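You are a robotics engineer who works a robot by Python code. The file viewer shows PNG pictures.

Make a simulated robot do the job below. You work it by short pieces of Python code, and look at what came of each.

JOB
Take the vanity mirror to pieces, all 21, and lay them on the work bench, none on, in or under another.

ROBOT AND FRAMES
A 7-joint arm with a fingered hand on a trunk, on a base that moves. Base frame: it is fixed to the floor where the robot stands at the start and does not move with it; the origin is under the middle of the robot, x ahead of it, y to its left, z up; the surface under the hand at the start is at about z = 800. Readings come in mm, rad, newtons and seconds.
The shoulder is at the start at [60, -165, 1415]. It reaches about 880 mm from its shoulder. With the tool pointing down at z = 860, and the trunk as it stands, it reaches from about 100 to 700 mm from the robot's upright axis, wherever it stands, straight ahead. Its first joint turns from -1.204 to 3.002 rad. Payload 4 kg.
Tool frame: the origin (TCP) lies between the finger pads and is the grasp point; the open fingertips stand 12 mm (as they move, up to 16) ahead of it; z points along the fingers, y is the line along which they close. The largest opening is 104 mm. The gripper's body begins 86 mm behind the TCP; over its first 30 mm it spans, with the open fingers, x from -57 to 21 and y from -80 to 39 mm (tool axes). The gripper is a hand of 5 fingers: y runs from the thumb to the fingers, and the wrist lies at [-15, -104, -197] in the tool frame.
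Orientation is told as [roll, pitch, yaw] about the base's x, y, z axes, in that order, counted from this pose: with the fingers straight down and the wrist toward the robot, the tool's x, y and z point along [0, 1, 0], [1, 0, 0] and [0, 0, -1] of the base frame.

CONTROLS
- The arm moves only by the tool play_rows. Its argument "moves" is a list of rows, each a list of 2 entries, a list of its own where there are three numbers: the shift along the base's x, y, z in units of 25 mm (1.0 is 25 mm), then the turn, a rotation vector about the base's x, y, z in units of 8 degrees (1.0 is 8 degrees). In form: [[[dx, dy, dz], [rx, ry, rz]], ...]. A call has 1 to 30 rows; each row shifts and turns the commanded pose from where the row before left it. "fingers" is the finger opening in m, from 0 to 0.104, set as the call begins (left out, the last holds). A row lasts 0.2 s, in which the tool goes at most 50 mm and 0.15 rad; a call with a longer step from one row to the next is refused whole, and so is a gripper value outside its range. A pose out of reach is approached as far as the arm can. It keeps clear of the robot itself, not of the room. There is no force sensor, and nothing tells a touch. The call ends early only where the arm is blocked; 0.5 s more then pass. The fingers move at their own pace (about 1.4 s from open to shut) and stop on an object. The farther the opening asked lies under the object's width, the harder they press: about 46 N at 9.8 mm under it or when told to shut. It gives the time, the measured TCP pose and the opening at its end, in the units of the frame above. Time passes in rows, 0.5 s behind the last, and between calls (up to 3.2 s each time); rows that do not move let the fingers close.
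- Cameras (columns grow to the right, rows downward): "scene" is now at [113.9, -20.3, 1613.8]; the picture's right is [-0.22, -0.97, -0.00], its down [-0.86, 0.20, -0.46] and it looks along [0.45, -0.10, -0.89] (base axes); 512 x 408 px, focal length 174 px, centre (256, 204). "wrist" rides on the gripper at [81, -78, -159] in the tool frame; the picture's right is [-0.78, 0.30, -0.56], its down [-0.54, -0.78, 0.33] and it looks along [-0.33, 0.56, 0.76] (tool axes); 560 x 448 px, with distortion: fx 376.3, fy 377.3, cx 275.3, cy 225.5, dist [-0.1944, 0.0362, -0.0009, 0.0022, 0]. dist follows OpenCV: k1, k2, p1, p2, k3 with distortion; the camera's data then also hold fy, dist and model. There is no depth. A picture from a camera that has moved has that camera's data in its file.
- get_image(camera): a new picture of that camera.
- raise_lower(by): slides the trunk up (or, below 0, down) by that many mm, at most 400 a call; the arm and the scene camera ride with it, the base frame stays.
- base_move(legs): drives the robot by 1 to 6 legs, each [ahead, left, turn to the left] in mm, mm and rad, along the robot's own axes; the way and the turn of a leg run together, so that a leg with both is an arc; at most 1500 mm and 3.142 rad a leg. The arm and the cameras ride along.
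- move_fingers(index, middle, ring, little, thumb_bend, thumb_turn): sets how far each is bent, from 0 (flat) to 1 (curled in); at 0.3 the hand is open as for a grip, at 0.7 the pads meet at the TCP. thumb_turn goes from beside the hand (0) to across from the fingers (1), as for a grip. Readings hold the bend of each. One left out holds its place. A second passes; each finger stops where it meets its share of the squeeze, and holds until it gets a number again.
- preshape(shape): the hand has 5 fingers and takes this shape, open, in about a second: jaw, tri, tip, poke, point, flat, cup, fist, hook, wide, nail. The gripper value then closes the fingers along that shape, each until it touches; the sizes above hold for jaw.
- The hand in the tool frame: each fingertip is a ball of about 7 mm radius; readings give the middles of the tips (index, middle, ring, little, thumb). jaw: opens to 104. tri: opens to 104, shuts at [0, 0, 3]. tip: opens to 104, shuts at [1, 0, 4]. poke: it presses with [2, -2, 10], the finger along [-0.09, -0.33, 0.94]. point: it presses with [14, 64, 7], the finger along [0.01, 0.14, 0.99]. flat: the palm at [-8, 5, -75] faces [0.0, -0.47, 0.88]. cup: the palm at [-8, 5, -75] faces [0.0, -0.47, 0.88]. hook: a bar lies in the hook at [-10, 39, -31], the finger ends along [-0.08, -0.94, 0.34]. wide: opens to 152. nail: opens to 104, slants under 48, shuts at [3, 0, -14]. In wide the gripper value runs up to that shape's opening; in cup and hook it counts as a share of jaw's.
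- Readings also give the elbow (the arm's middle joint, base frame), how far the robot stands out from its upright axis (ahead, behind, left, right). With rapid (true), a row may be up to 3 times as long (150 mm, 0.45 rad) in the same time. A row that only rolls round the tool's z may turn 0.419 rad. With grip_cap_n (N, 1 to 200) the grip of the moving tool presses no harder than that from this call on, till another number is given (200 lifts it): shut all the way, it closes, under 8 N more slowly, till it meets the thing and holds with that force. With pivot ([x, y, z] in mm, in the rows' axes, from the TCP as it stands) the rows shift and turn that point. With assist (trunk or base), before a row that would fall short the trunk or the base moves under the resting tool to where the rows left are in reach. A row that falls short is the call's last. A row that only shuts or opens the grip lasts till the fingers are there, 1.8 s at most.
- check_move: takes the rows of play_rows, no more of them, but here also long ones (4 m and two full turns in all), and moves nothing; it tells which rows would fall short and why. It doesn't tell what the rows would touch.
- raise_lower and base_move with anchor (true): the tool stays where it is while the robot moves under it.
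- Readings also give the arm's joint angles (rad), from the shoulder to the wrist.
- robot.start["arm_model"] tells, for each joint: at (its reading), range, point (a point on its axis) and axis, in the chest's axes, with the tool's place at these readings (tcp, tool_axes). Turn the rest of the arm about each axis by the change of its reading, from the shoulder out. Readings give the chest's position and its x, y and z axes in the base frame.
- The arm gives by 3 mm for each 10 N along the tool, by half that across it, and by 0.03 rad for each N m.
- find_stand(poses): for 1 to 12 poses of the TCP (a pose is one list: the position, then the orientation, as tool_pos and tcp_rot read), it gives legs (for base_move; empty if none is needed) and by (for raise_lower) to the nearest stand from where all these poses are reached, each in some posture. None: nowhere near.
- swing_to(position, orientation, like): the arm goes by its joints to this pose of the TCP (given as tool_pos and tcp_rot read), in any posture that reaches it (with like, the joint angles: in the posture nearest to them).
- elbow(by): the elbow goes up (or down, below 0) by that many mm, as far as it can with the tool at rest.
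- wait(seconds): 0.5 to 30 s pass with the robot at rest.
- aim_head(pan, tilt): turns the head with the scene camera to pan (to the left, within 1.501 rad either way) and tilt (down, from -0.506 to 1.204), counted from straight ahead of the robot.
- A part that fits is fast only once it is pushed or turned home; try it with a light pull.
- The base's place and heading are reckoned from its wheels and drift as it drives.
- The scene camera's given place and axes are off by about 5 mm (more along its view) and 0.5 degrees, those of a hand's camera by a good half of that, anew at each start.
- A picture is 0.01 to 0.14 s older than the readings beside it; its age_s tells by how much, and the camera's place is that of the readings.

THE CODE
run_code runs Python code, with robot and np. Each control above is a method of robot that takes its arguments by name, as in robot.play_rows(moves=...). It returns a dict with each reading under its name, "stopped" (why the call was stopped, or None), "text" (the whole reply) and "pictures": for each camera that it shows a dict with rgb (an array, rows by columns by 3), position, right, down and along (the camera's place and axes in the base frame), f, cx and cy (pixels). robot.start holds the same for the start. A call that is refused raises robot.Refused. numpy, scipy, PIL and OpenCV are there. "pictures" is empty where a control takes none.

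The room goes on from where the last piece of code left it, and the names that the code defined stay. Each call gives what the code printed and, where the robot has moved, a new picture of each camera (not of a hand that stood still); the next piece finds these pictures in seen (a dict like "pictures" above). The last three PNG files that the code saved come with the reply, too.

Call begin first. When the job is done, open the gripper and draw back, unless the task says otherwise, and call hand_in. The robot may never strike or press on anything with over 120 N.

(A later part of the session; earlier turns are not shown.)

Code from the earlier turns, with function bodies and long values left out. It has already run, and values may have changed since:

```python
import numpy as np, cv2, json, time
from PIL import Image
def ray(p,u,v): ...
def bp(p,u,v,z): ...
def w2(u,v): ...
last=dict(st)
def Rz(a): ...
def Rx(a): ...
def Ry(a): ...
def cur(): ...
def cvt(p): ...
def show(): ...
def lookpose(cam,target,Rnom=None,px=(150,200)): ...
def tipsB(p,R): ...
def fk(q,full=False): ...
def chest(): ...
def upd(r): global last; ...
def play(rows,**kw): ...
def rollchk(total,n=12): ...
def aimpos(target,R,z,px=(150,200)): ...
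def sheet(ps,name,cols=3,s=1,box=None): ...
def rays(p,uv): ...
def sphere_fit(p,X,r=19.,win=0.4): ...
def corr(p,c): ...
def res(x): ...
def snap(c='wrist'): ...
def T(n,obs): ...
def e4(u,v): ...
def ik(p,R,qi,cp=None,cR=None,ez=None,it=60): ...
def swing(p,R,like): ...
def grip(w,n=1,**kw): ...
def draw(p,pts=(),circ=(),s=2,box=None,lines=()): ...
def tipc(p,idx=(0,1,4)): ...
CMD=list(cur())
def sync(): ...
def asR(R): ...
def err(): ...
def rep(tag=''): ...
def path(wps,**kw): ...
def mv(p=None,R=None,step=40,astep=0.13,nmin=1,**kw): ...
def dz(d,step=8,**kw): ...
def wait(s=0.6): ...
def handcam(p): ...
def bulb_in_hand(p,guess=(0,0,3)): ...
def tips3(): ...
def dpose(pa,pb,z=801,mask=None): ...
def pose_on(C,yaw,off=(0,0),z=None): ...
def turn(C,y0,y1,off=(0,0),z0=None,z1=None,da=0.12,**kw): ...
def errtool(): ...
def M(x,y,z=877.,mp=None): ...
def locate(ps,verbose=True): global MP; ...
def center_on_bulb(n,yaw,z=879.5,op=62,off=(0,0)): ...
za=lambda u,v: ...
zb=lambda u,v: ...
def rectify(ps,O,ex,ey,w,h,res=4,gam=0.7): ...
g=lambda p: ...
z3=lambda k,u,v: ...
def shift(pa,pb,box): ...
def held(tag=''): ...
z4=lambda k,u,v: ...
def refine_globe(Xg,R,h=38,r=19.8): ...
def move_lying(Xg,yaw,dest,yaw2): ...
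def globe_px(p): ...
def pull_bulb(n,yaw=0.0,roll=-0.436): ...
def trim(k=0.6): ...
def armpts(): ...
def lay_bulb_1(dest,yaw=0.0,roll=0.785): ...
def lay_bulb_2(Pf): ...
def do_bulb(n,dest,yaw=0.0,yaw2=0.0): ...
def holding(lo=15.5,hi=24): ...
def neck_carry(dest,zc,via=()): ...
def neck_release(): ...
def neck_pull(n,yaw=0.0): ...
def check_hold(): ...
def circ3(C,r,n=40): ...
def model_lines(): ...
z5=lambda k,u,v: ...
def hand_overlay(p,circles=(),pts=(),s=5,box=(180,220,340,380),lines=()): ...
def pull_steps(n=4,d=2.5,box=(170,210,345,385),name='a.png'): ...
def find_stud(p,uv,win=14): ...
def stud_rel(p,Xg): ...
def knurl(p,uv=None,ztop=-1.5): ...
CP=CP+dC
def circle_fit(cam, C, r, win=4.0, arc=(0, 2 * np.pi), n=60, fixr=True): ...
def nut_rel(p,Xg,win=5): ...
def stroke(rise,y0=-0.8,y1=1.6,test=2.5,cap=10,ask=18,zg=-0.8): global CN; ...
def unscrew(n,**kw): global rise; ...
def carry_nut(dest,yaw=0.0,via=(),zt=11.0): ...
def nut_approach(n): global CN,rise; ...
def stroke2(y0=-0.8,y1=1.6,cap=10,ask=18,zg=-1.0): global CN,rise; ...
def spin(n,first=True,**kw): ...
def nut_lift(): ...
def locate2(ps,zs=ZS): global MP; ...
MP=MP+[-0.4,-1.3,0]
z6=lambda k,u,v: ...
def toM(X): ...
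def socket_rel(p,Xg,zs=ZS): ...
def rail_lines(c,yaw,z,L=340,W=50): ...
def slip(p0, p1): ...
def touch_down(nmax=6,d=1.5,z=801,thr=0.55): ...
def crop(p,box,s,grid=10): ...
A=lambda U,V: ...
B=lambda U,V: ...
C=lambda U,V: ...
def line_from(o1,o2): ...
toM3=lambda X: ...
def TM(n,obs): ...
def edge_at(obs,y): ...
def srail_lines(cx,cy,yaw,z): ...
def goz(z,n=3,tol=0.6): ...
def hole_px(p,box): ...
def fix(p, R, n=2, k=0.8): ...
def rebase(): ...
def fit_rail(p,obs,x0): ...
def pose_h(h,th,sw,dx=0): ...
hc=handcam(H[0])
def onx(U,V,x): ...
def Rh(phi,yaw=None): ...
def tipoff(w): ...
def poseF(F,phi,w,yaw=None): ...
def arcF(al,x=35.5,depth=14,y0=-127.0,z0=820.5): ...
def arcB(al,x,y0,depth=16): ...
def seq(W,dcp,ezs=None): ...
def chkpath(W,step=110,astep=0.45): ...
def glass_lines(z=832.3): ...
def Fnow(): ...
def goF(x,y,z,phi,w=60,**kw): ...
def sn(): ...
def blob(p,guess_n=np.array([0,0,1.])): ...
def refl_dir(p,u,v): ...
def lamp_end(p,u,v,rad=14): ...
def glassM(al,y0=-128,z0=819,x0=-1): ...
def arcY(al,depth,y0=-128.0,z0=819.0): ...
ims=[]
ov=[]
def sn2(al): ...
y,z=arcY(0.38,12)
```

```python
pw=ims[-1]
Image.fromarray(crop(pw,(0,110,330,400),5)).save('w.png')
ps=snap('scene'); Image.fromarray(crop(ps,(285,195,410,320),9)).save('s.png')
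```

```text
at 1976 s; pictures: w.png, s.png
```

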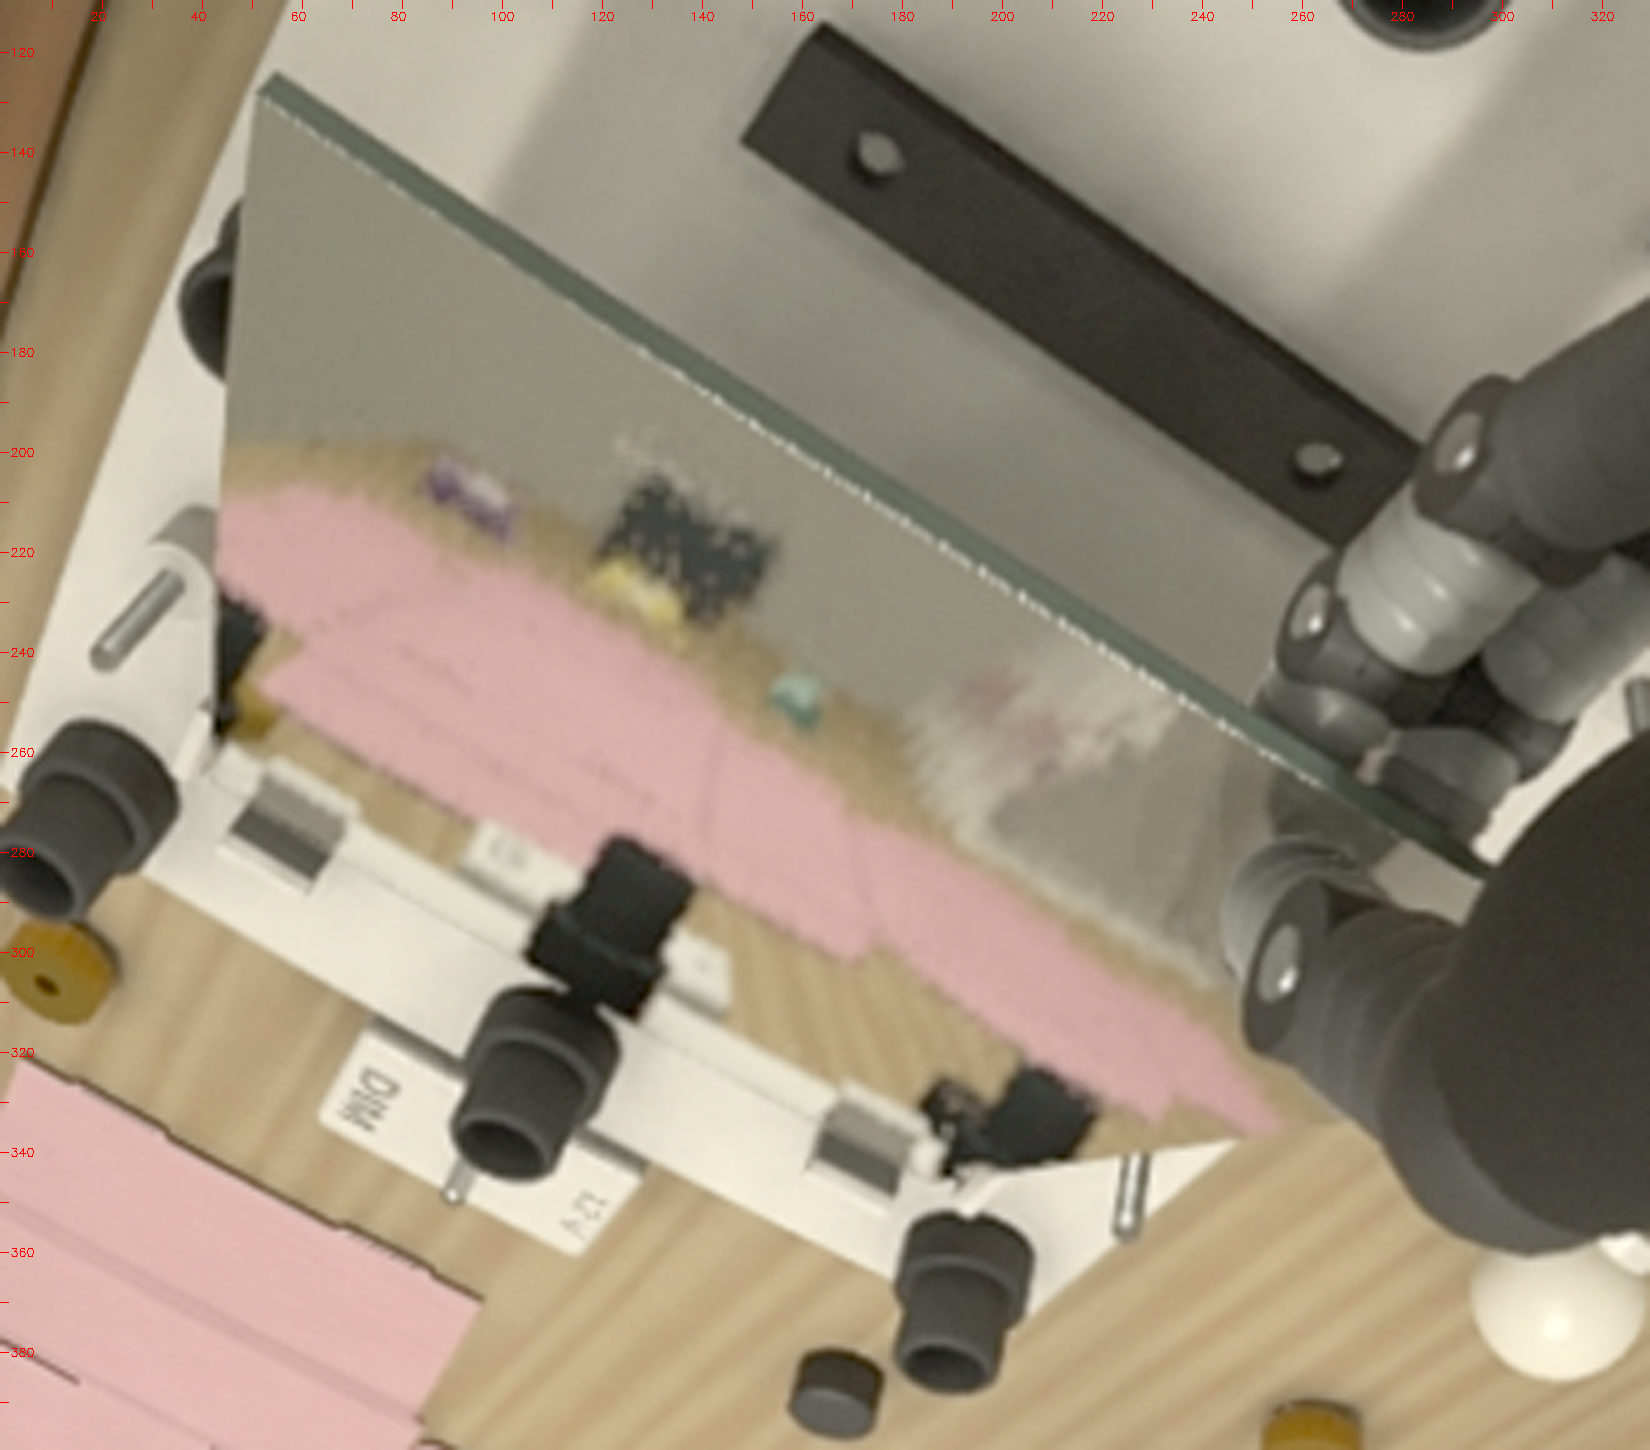

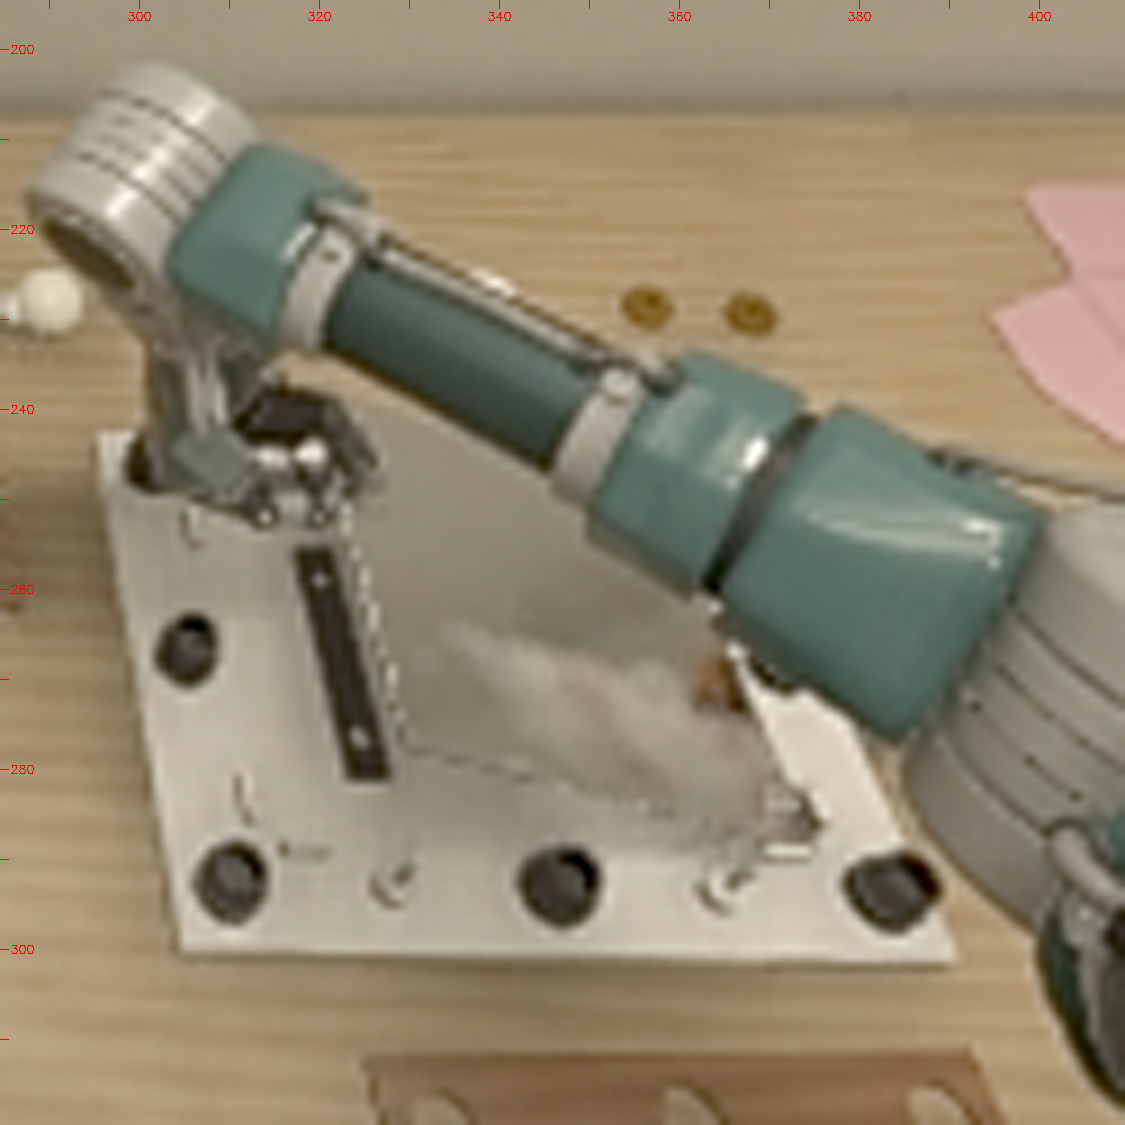

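```python
def ony(u,v,y):
    d=ray(hc,u,v); return (CP+d*(y-CP[1])/d[1])
for y in (1,2.5,4): print(y,ony(51.3,128.2,y).round(1),ony(259,264.5,y).round(1),'thick',ony(54.5,124,y+3).round(1),ony(54.5,124,y+4).round(1))
p,R=cur(); c=p+R@ony(51.3,128.2,2.5); print(toM3(c).round(1))
for z in (817,819,822): print(z,toM3(bp(pw,85,286,z)).round(1),toM3(bp(pw,150,323.5,z)).round(1), 'post foot',toM3(bp(pw,115,306,z)).round(1))
for z in (829,): print('pad',[toM3(bp(pw,u,v,z)).round(1) for u,v in [(148,137.5),(162,118),(175,141),(263,201.5)]])
```

```text
1 [122.2   1.  -18.4] [ 15.4   1.  -18.5] thick [122.7   4.  -17.4] [123.3   5.  -15.7]
2.5 [123.1   2.5 -15.7] [ 14.2   2.5 -15.8] thick [123.5   5.5 -14.8] [124.1   6.5 -13.1]
4 [123.9   4.  -13. ] [ 13.    4.  -13.1] thick [124.3   7.  -12.2] [124.9   8.  -10.5]
[-88.2  98.2 941.2]
817 [ -37.5 -119.9  817. ] [  40.3 -121.8  817. ] post foot [  -0.7 -124.   817. ]
819 [ -37.5 -117.5  819. ] [  39.6 -119.4  819. ] post foot [  -1.  -121.5  819. ]
822 [ -37.6 -113.9  822. ] [  38.7 -115.8  822. ] post foot [  -1.5 -117.9  822. ]
pad [array([-57.8,  65.1, 829. ]), array([-57. ,  83.7, 829. ]), array([-40.6,  75. , 829. ]), array([ 38.5,  75.9, 829. ])]
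at 1976 s; pictures: none, as the robot has not moved
```

```python
grip(18,3); print(np.round(tips3(),1).ravel())
def arcpose(al,x=35.5,r=238,w=18,dy=2.5,dz_=0):
    y=-127.5+r*np.cos(al)+7*np.sin(al); z=819+r*np.sin(al)-7*np.cos(al)
    return poseF(M(x,y+dy,z+dz_),np.pi/2-al,w)
def arc(a0,a1,f=arcpose,da=0.04,**kw):
    n=int(np.ceil(abs(a1-a0)/da)); return path([f(a0+(a1-a0)*k/n,**kw)+(dict(step=20),) for k in range(1,n+1)])
ims=[]; a=0.475
for b in (0.6,0.85):
    arc(a,b); a=b; sn(); rep()
sheet([dict(i,rgb=g(i)) for i in ims],'w.png',2,2.5,(0,80,360,400))
```

```text
[ 7.3 15.6  3.6 -8.6 14.8  3.3  1.4 -5.2 -0.9]
[ 36.8  72.4 950.1] [0.    0.975 1.547] 18.1 [15.6  3.6 14.4  2.7]
 p [618.1 -36.3 964.3] rpy [0.    0.975 1.547] err [ 0.2 -2.8  0.8] [-0.004  0.    -0.002] op 18.1 q [ 0.92  0.76 -1.19  1.55  0.87 -1.69 -0.84] ez 1204.6
[ 34.5  33.9 995.7] [0.003 0.727 1.547] 18.2 [15.6  3.6 14.4  2.7]
 p [ 614.9  -78.  1008. ] rpy [0.003 0.727 1.547] err [-2.1 -2.8  0.9] [-0.006  0.002 -0.004] op 18.2 q [ 0.92  0.95 -1.03  1.58  1.13 -1.61 -1.01] ez 1234.0
at 1981 s; pictures: scene, wrist, w.png
```

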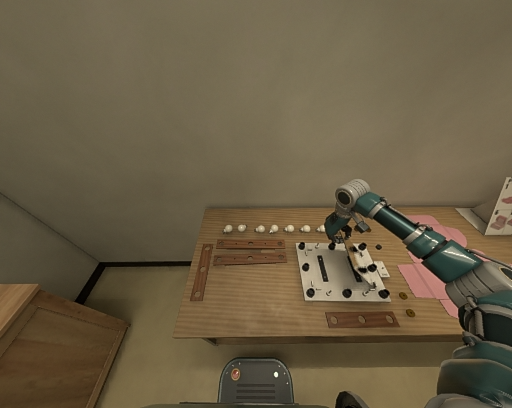

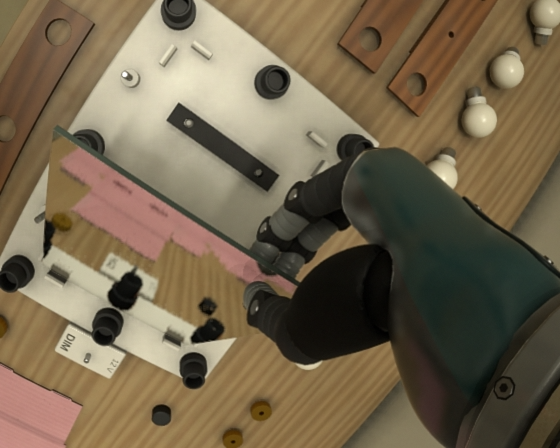

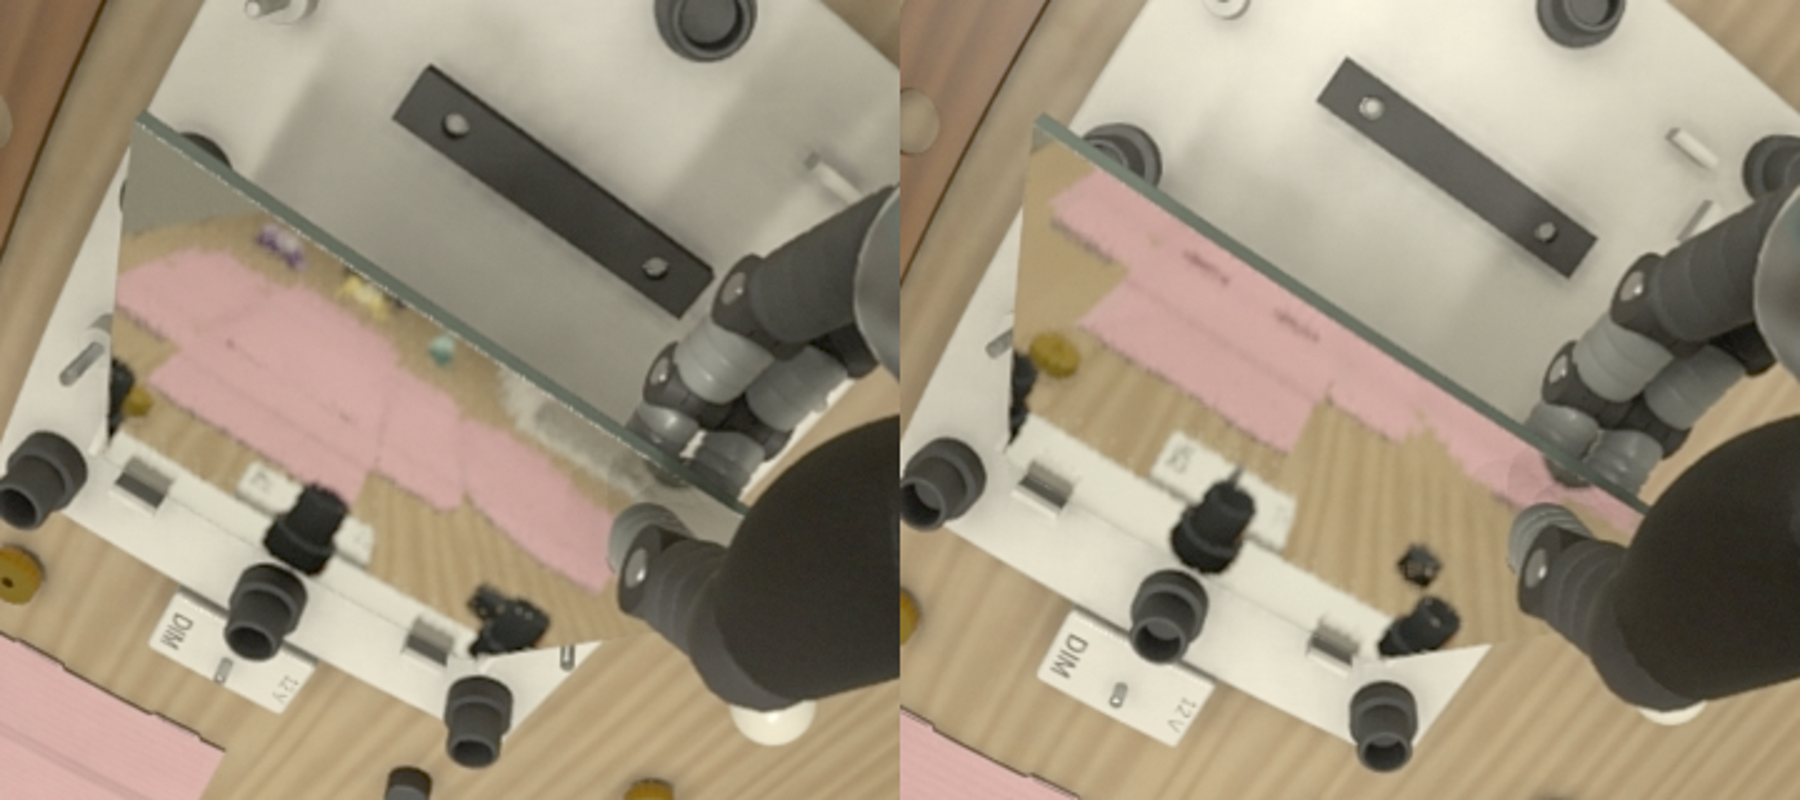

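```python
ims=[]
for b in (1.18,1.49):
    arc(a,b); a=b; sn(); rep()
print(np.round(tips3(),1).ravel())
sheet([dict(i,rgb=g(i)) for i in ims],'w.png',2,2.5,(0,80,360,400))
ps=snap('scene'); Image.fromarray(crop(ps,(290,140,450,320),6)).save('s.png')
```

```text
[  33.6  -31.2 1039.1] [-0.002  0.397  1.545] 17.6 [14.5  2.9 14.9  1.7]
 p [ 613.2 -146.6 1046.9] rpy [-0.002  0.397  1.545] err [-2.3 -2.2  0.5] [-0.006 -0.002 -0.003] op 17.6 q [ 0.89  1.1  -0.84  1.4   1.51 -1.57 -1.37] ez 1261.4
[  35.  -104.1 1059.5] [0.004 0.085 1.55 ] 16.3 [13.5  2.4 14.1  2.5]
 p [ 613.1 -220.5 1063.1] rpy [0.004 0.085 1.55 ] err [-0.8 -2.7  2.1] [-0.004  0.004  0.001] op 16.3 q [ 0.97  1.06 -0.74  0.9   1.72 -1.75 -1.78] ez 1268.6
[ 7.6 13.5  2.4 -8.1 14.1  2.5  1.4 -5.2 -0.9]
at 1985 s; pictures: scene, wrist, w.png, s.png
```

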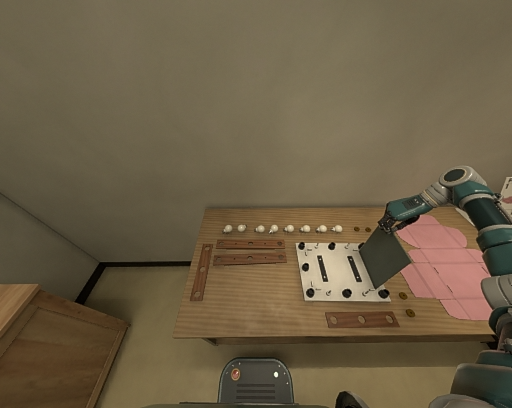

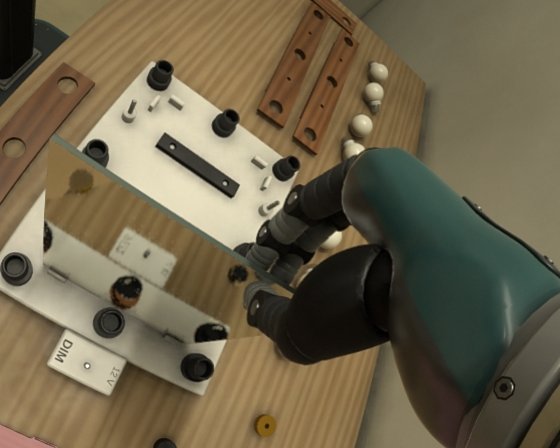

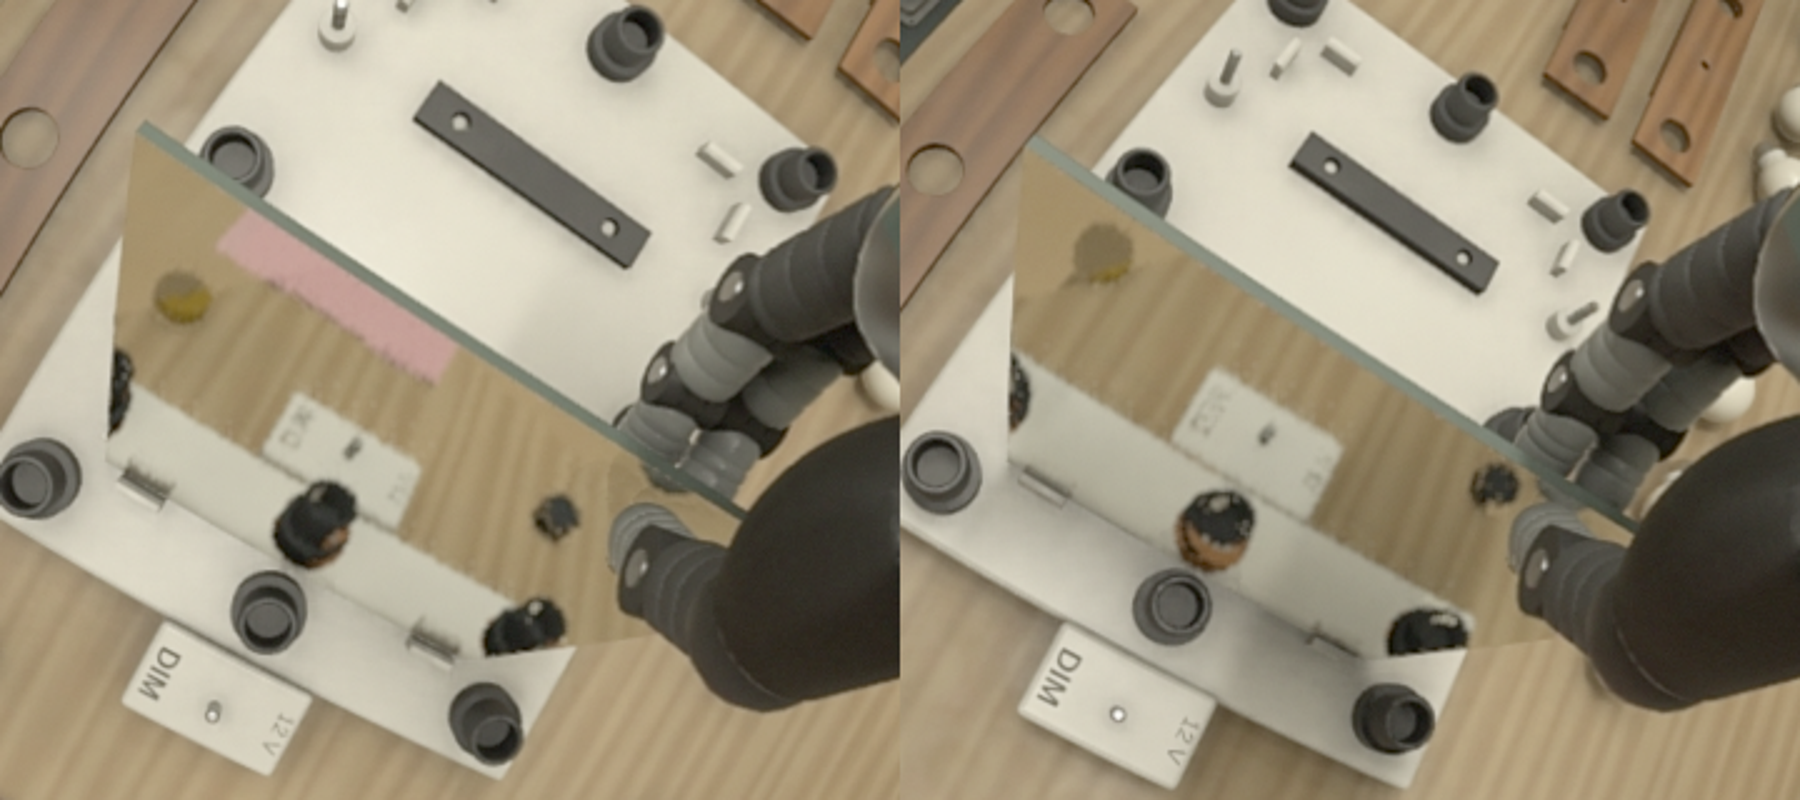

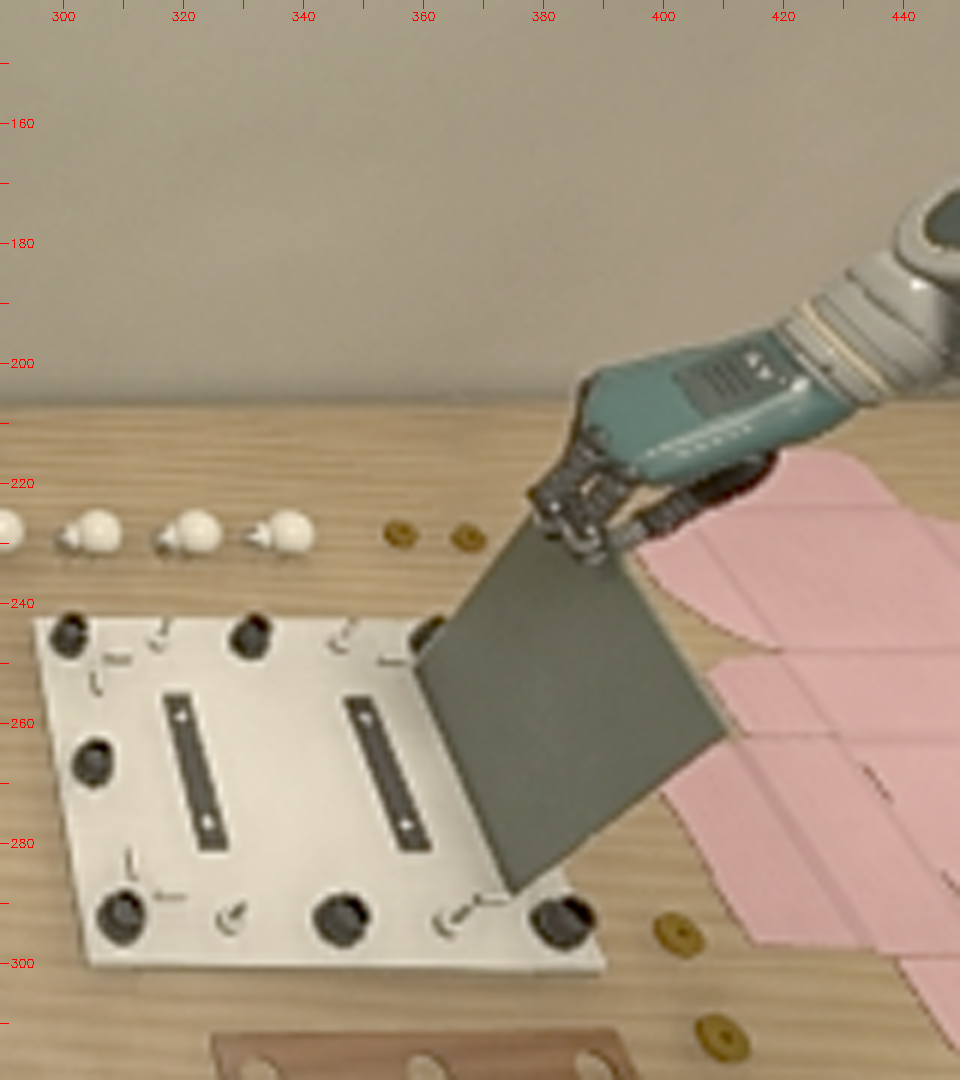

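```python
grip(26,4); print(np.round(tips3(),1).ravel(),last['opening']); ims=[]; sn()
gap=np.array(last['fingertips'])[:2,1].mean()-last['fingertips'][4][1]-14; print('gap',gap)
if gap>6:
    ex=Rz(MP[2])[:,0]
    mv(CMD[0]-18*ex,step=3); sn()
    mv(CMD[0]-17*ex,step=3); sn()
Image.fromarray(np.hstack([crop(p,(20,110,320,400),2) for p in ims])).save('w.png')
Image.fromarray(crop(ims[-1],(30,130,330,400),5)).save('a.png')
```

```text
[  9.   20.4   3.6  -8.8  20.9   4.2   0.2 -20.8   3.1] 26.2
[  34.5  -97.4 1056.3] [0.006 0.086 1.55 ] 26.2 [20.4  3.6 20.9  4.2]
gap 27.450000000000003
[  16.4  -96.6 1056.9] [0.003 0.089 1.551] 26.2 [20.4  3.6 20.9  4.2]
[  -2.   -95.8 1056.8] [0.003 0.089 1.551] 26.2 [20.4  3.6 20.9  4.2]
at 1991 s; pictures: scene, wrist, w.png, a.png
```

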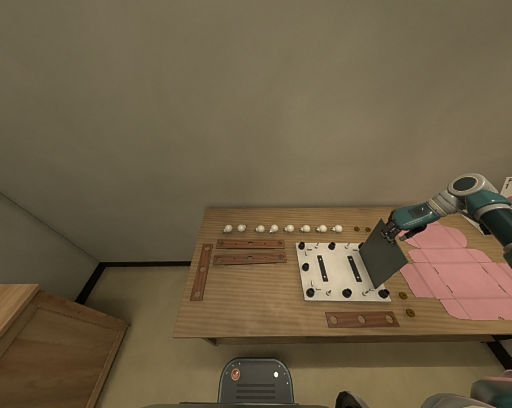

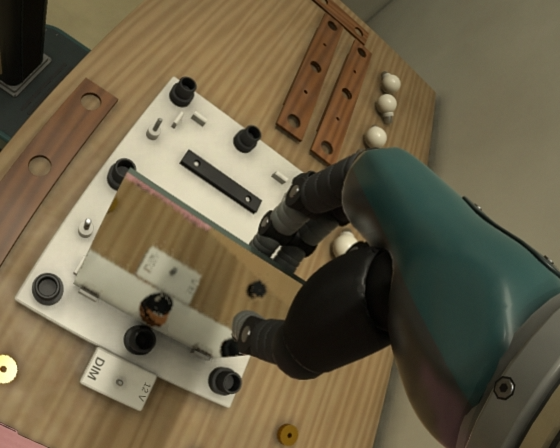

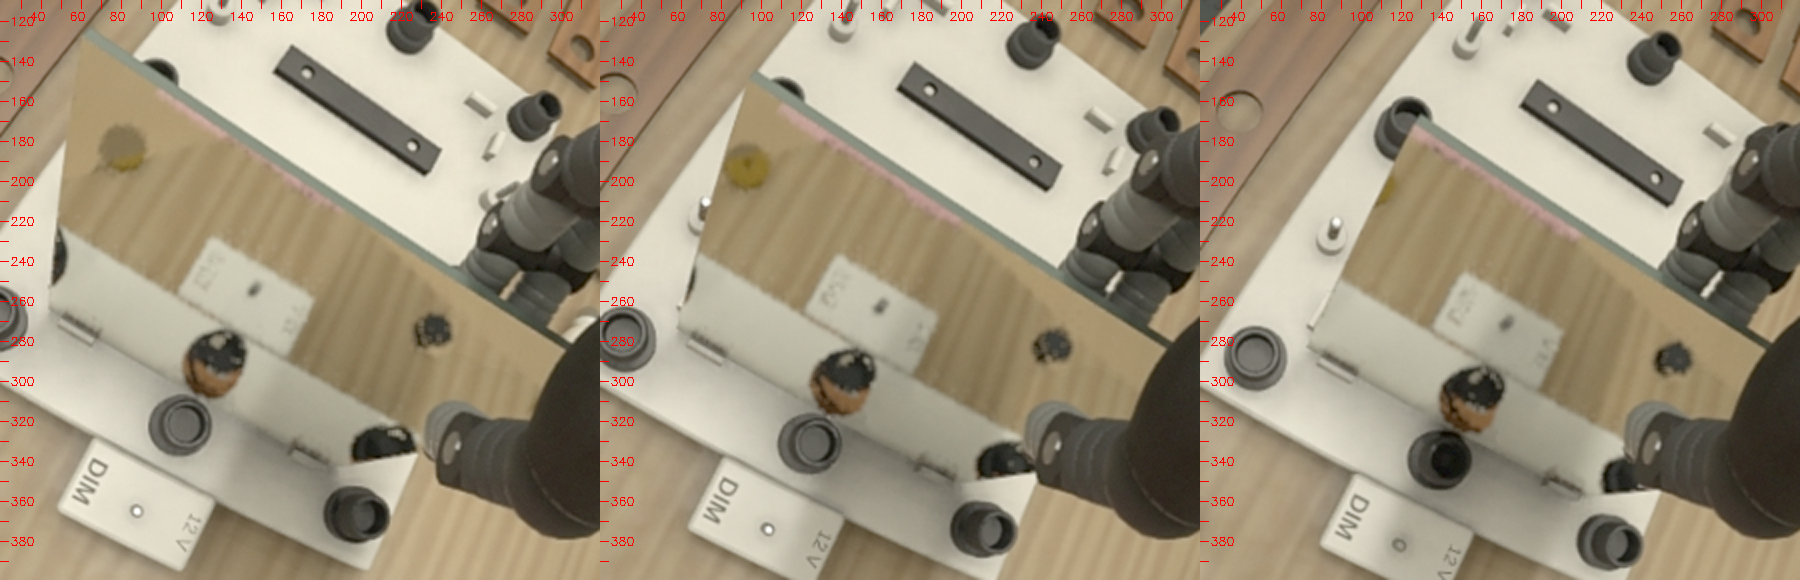

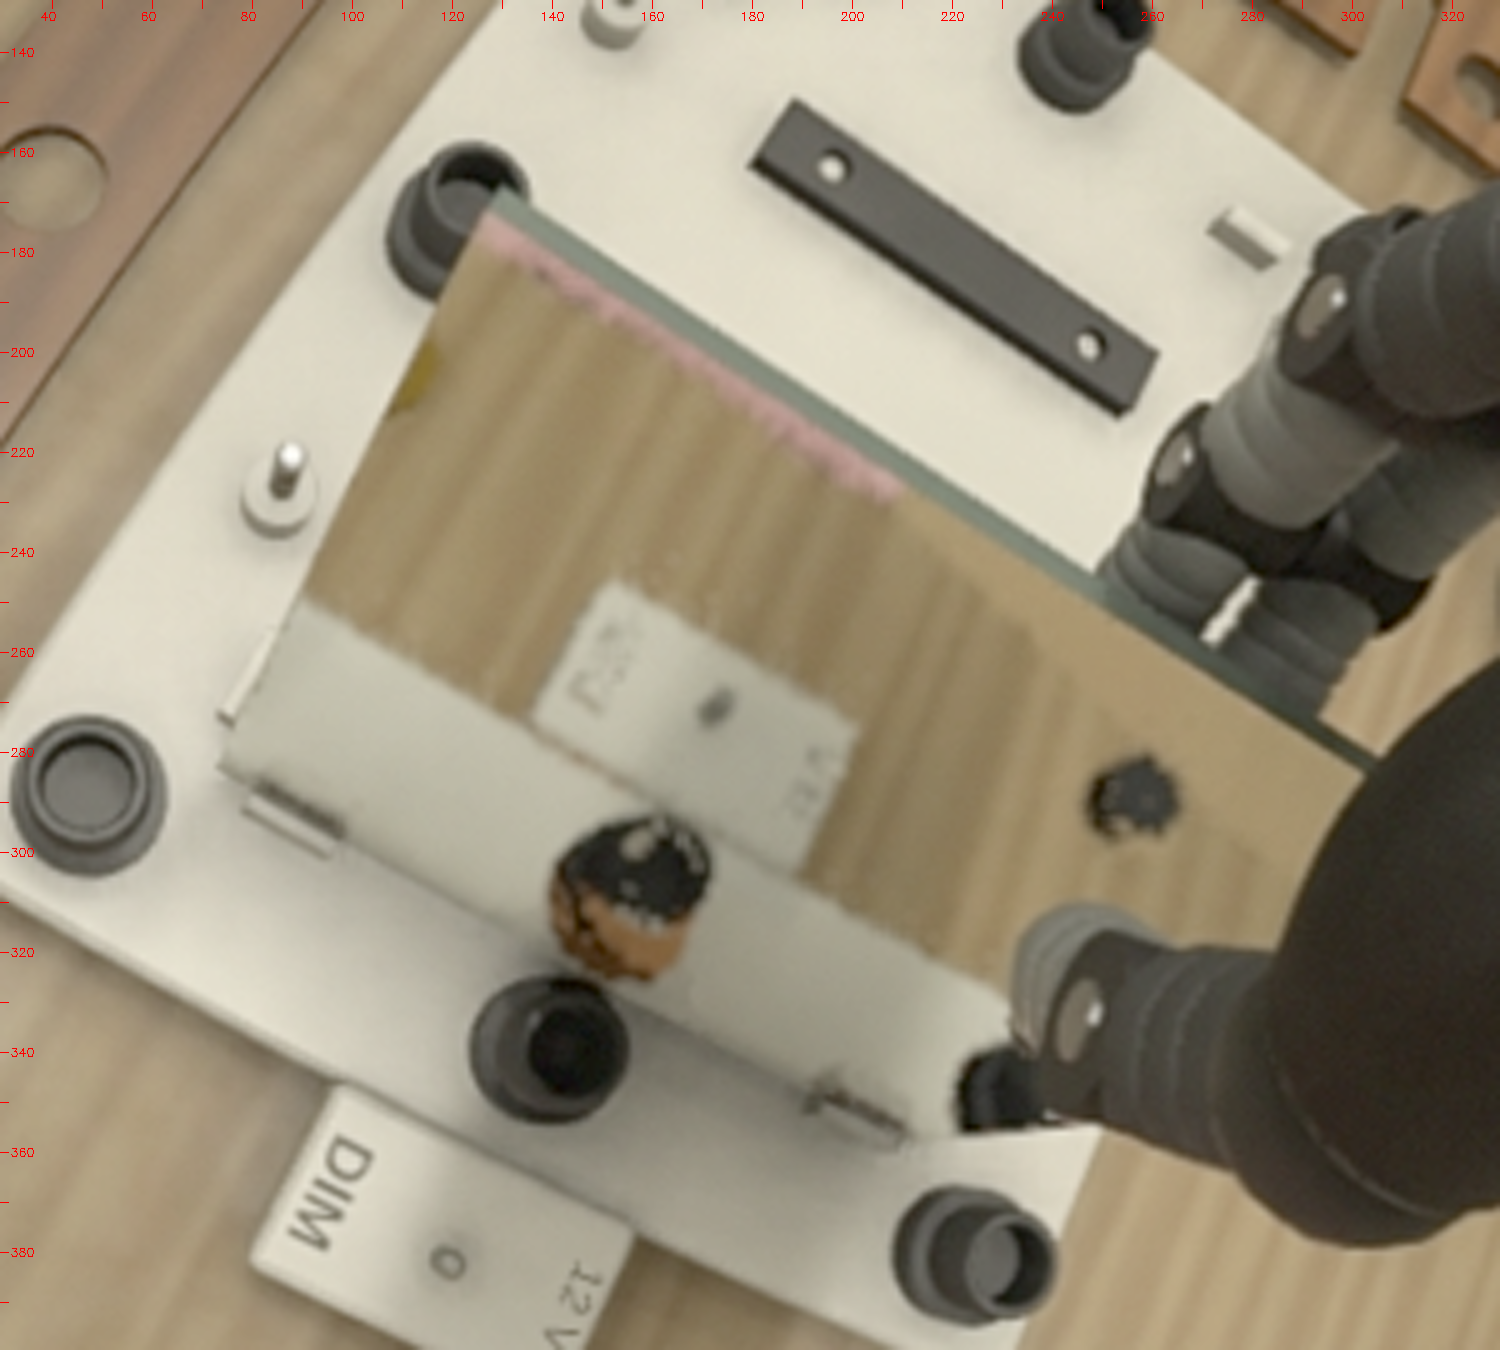

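```python
for y in (9.5,11): print(ony(126.6,171.3,y).round(1),ony(250,251.5,y).round(1))
# close in stages while the hand stays, the fingers push the glass upright
grip(14,3,grip_cap_n=10); ims=[]; sn(); print(np.round(tips3(),1).ravel())
grip(0,8,grip_cap_n=30); sn(); print(np.round(tips3(),1).ravel(),last['bend'])
wait(1.5); sn(); print(np.round(tips3(),1).ravel(),last['bend'])
Image.fromarray(crop(ims[-1],(30,130,330,400),5)).save('a.png')
```

```text
[87.5  9.5 -9. ] [18.4  9.5 -9.4]
[87.7 11.  -6.4] [17.4 11.  -6.9]
[  -1.6 -102.7 1057.5] [0.005 0.087 1.551] 14.5 [13.3  4.  14.2  3.2]
[  9.2  13.3   4.   -9.1  14.2   3.2  -0.2 -12.9   2. ]
[   0.4 -111.7 1057.9] [0.006 0.085 1.551] 0.8 [5.5 3.  5.5 4. ]
[  7.2   5.5   3.  -10.3   5.5   4.   -0.5  -5.4   1.8] [0.71, 0.71, 1.0, 1.0, 0.7, 1.0]
[   0.4 -111.8 1057.9] [0.005 0.087 1.551] 0.8 [5.5 3.  5.5 4. ]
[  7.2   5.5   3.  -10.3   5.5   4.   -0.5  -5.4   1.8] [0.71, 0.71, 1.0, 1.0, 0.7, 1.0]
at 1996 s; pictures: scene, wrist, a.png
```

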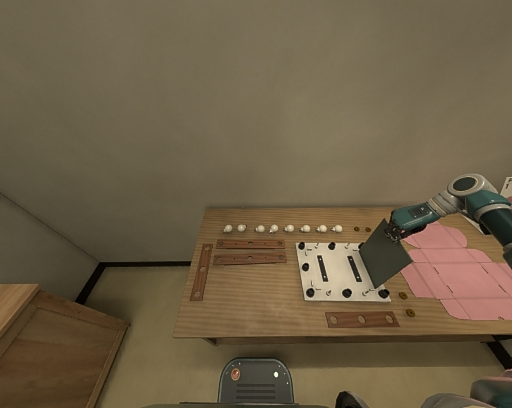

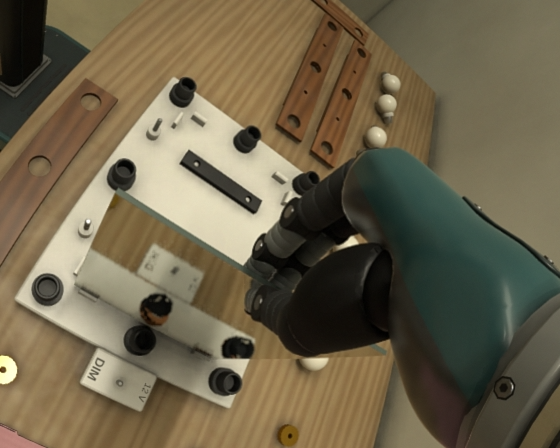

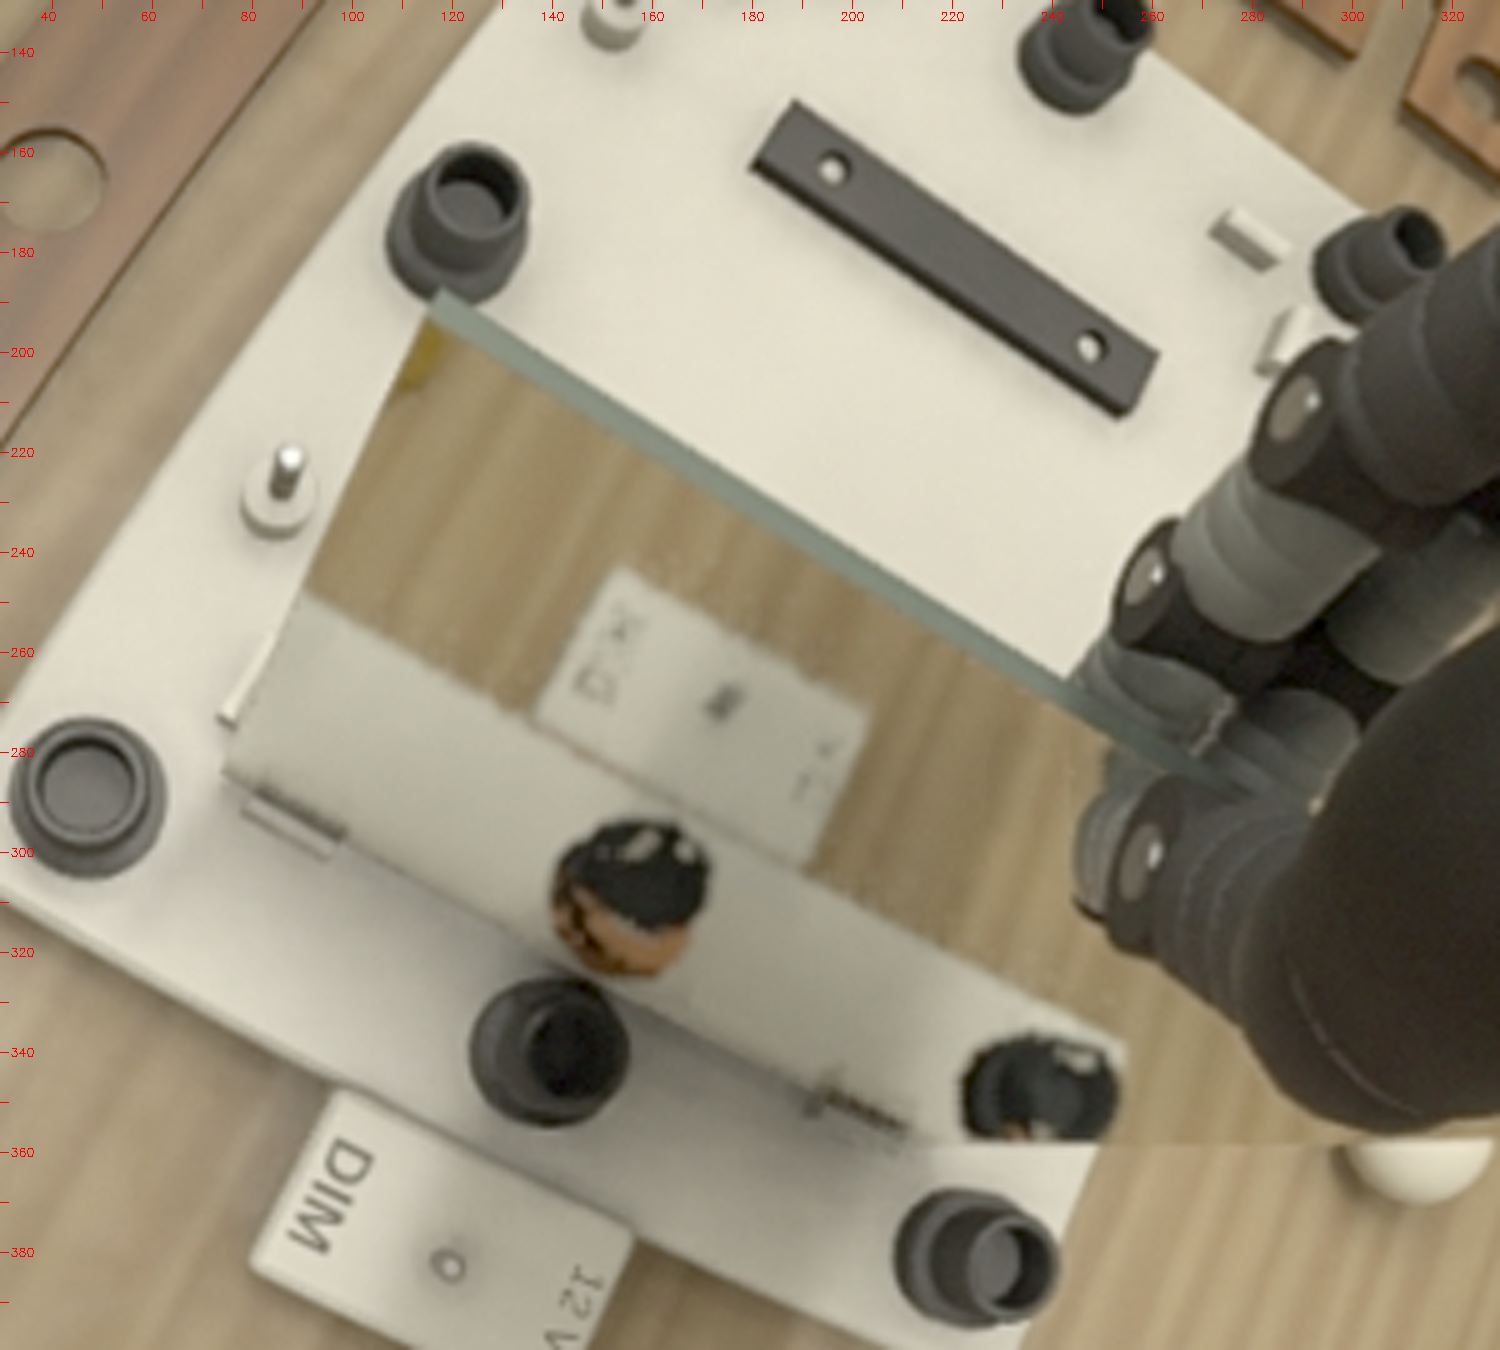

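```python
rep()
print(Fnow())
a=snap('wrist'); b=snap('scene')
sheet([a,b],'s.png',2,1.5) if False else None
from PIL import Image
Image.fromarray(a['rgb']).resize((1120,896)).save('w.png')
Image.fromarray(b['rgb']).resize((1536,1224)).save('sc.png')
```

```text
p [ 577.3 -218.9 1061.9] rpy [0.005 0.087 1.551] err [-1.6 -2.   0.9] [-0.006  0.005  0.002] op 0.8 q [ 0.85  1.2  -0.75  1.09  1.84 -1.68 -1.74] ez 1275.0
[   0.4 -111.8 1057.9]
at 1996 s; pictures: w.png, sc.png
```

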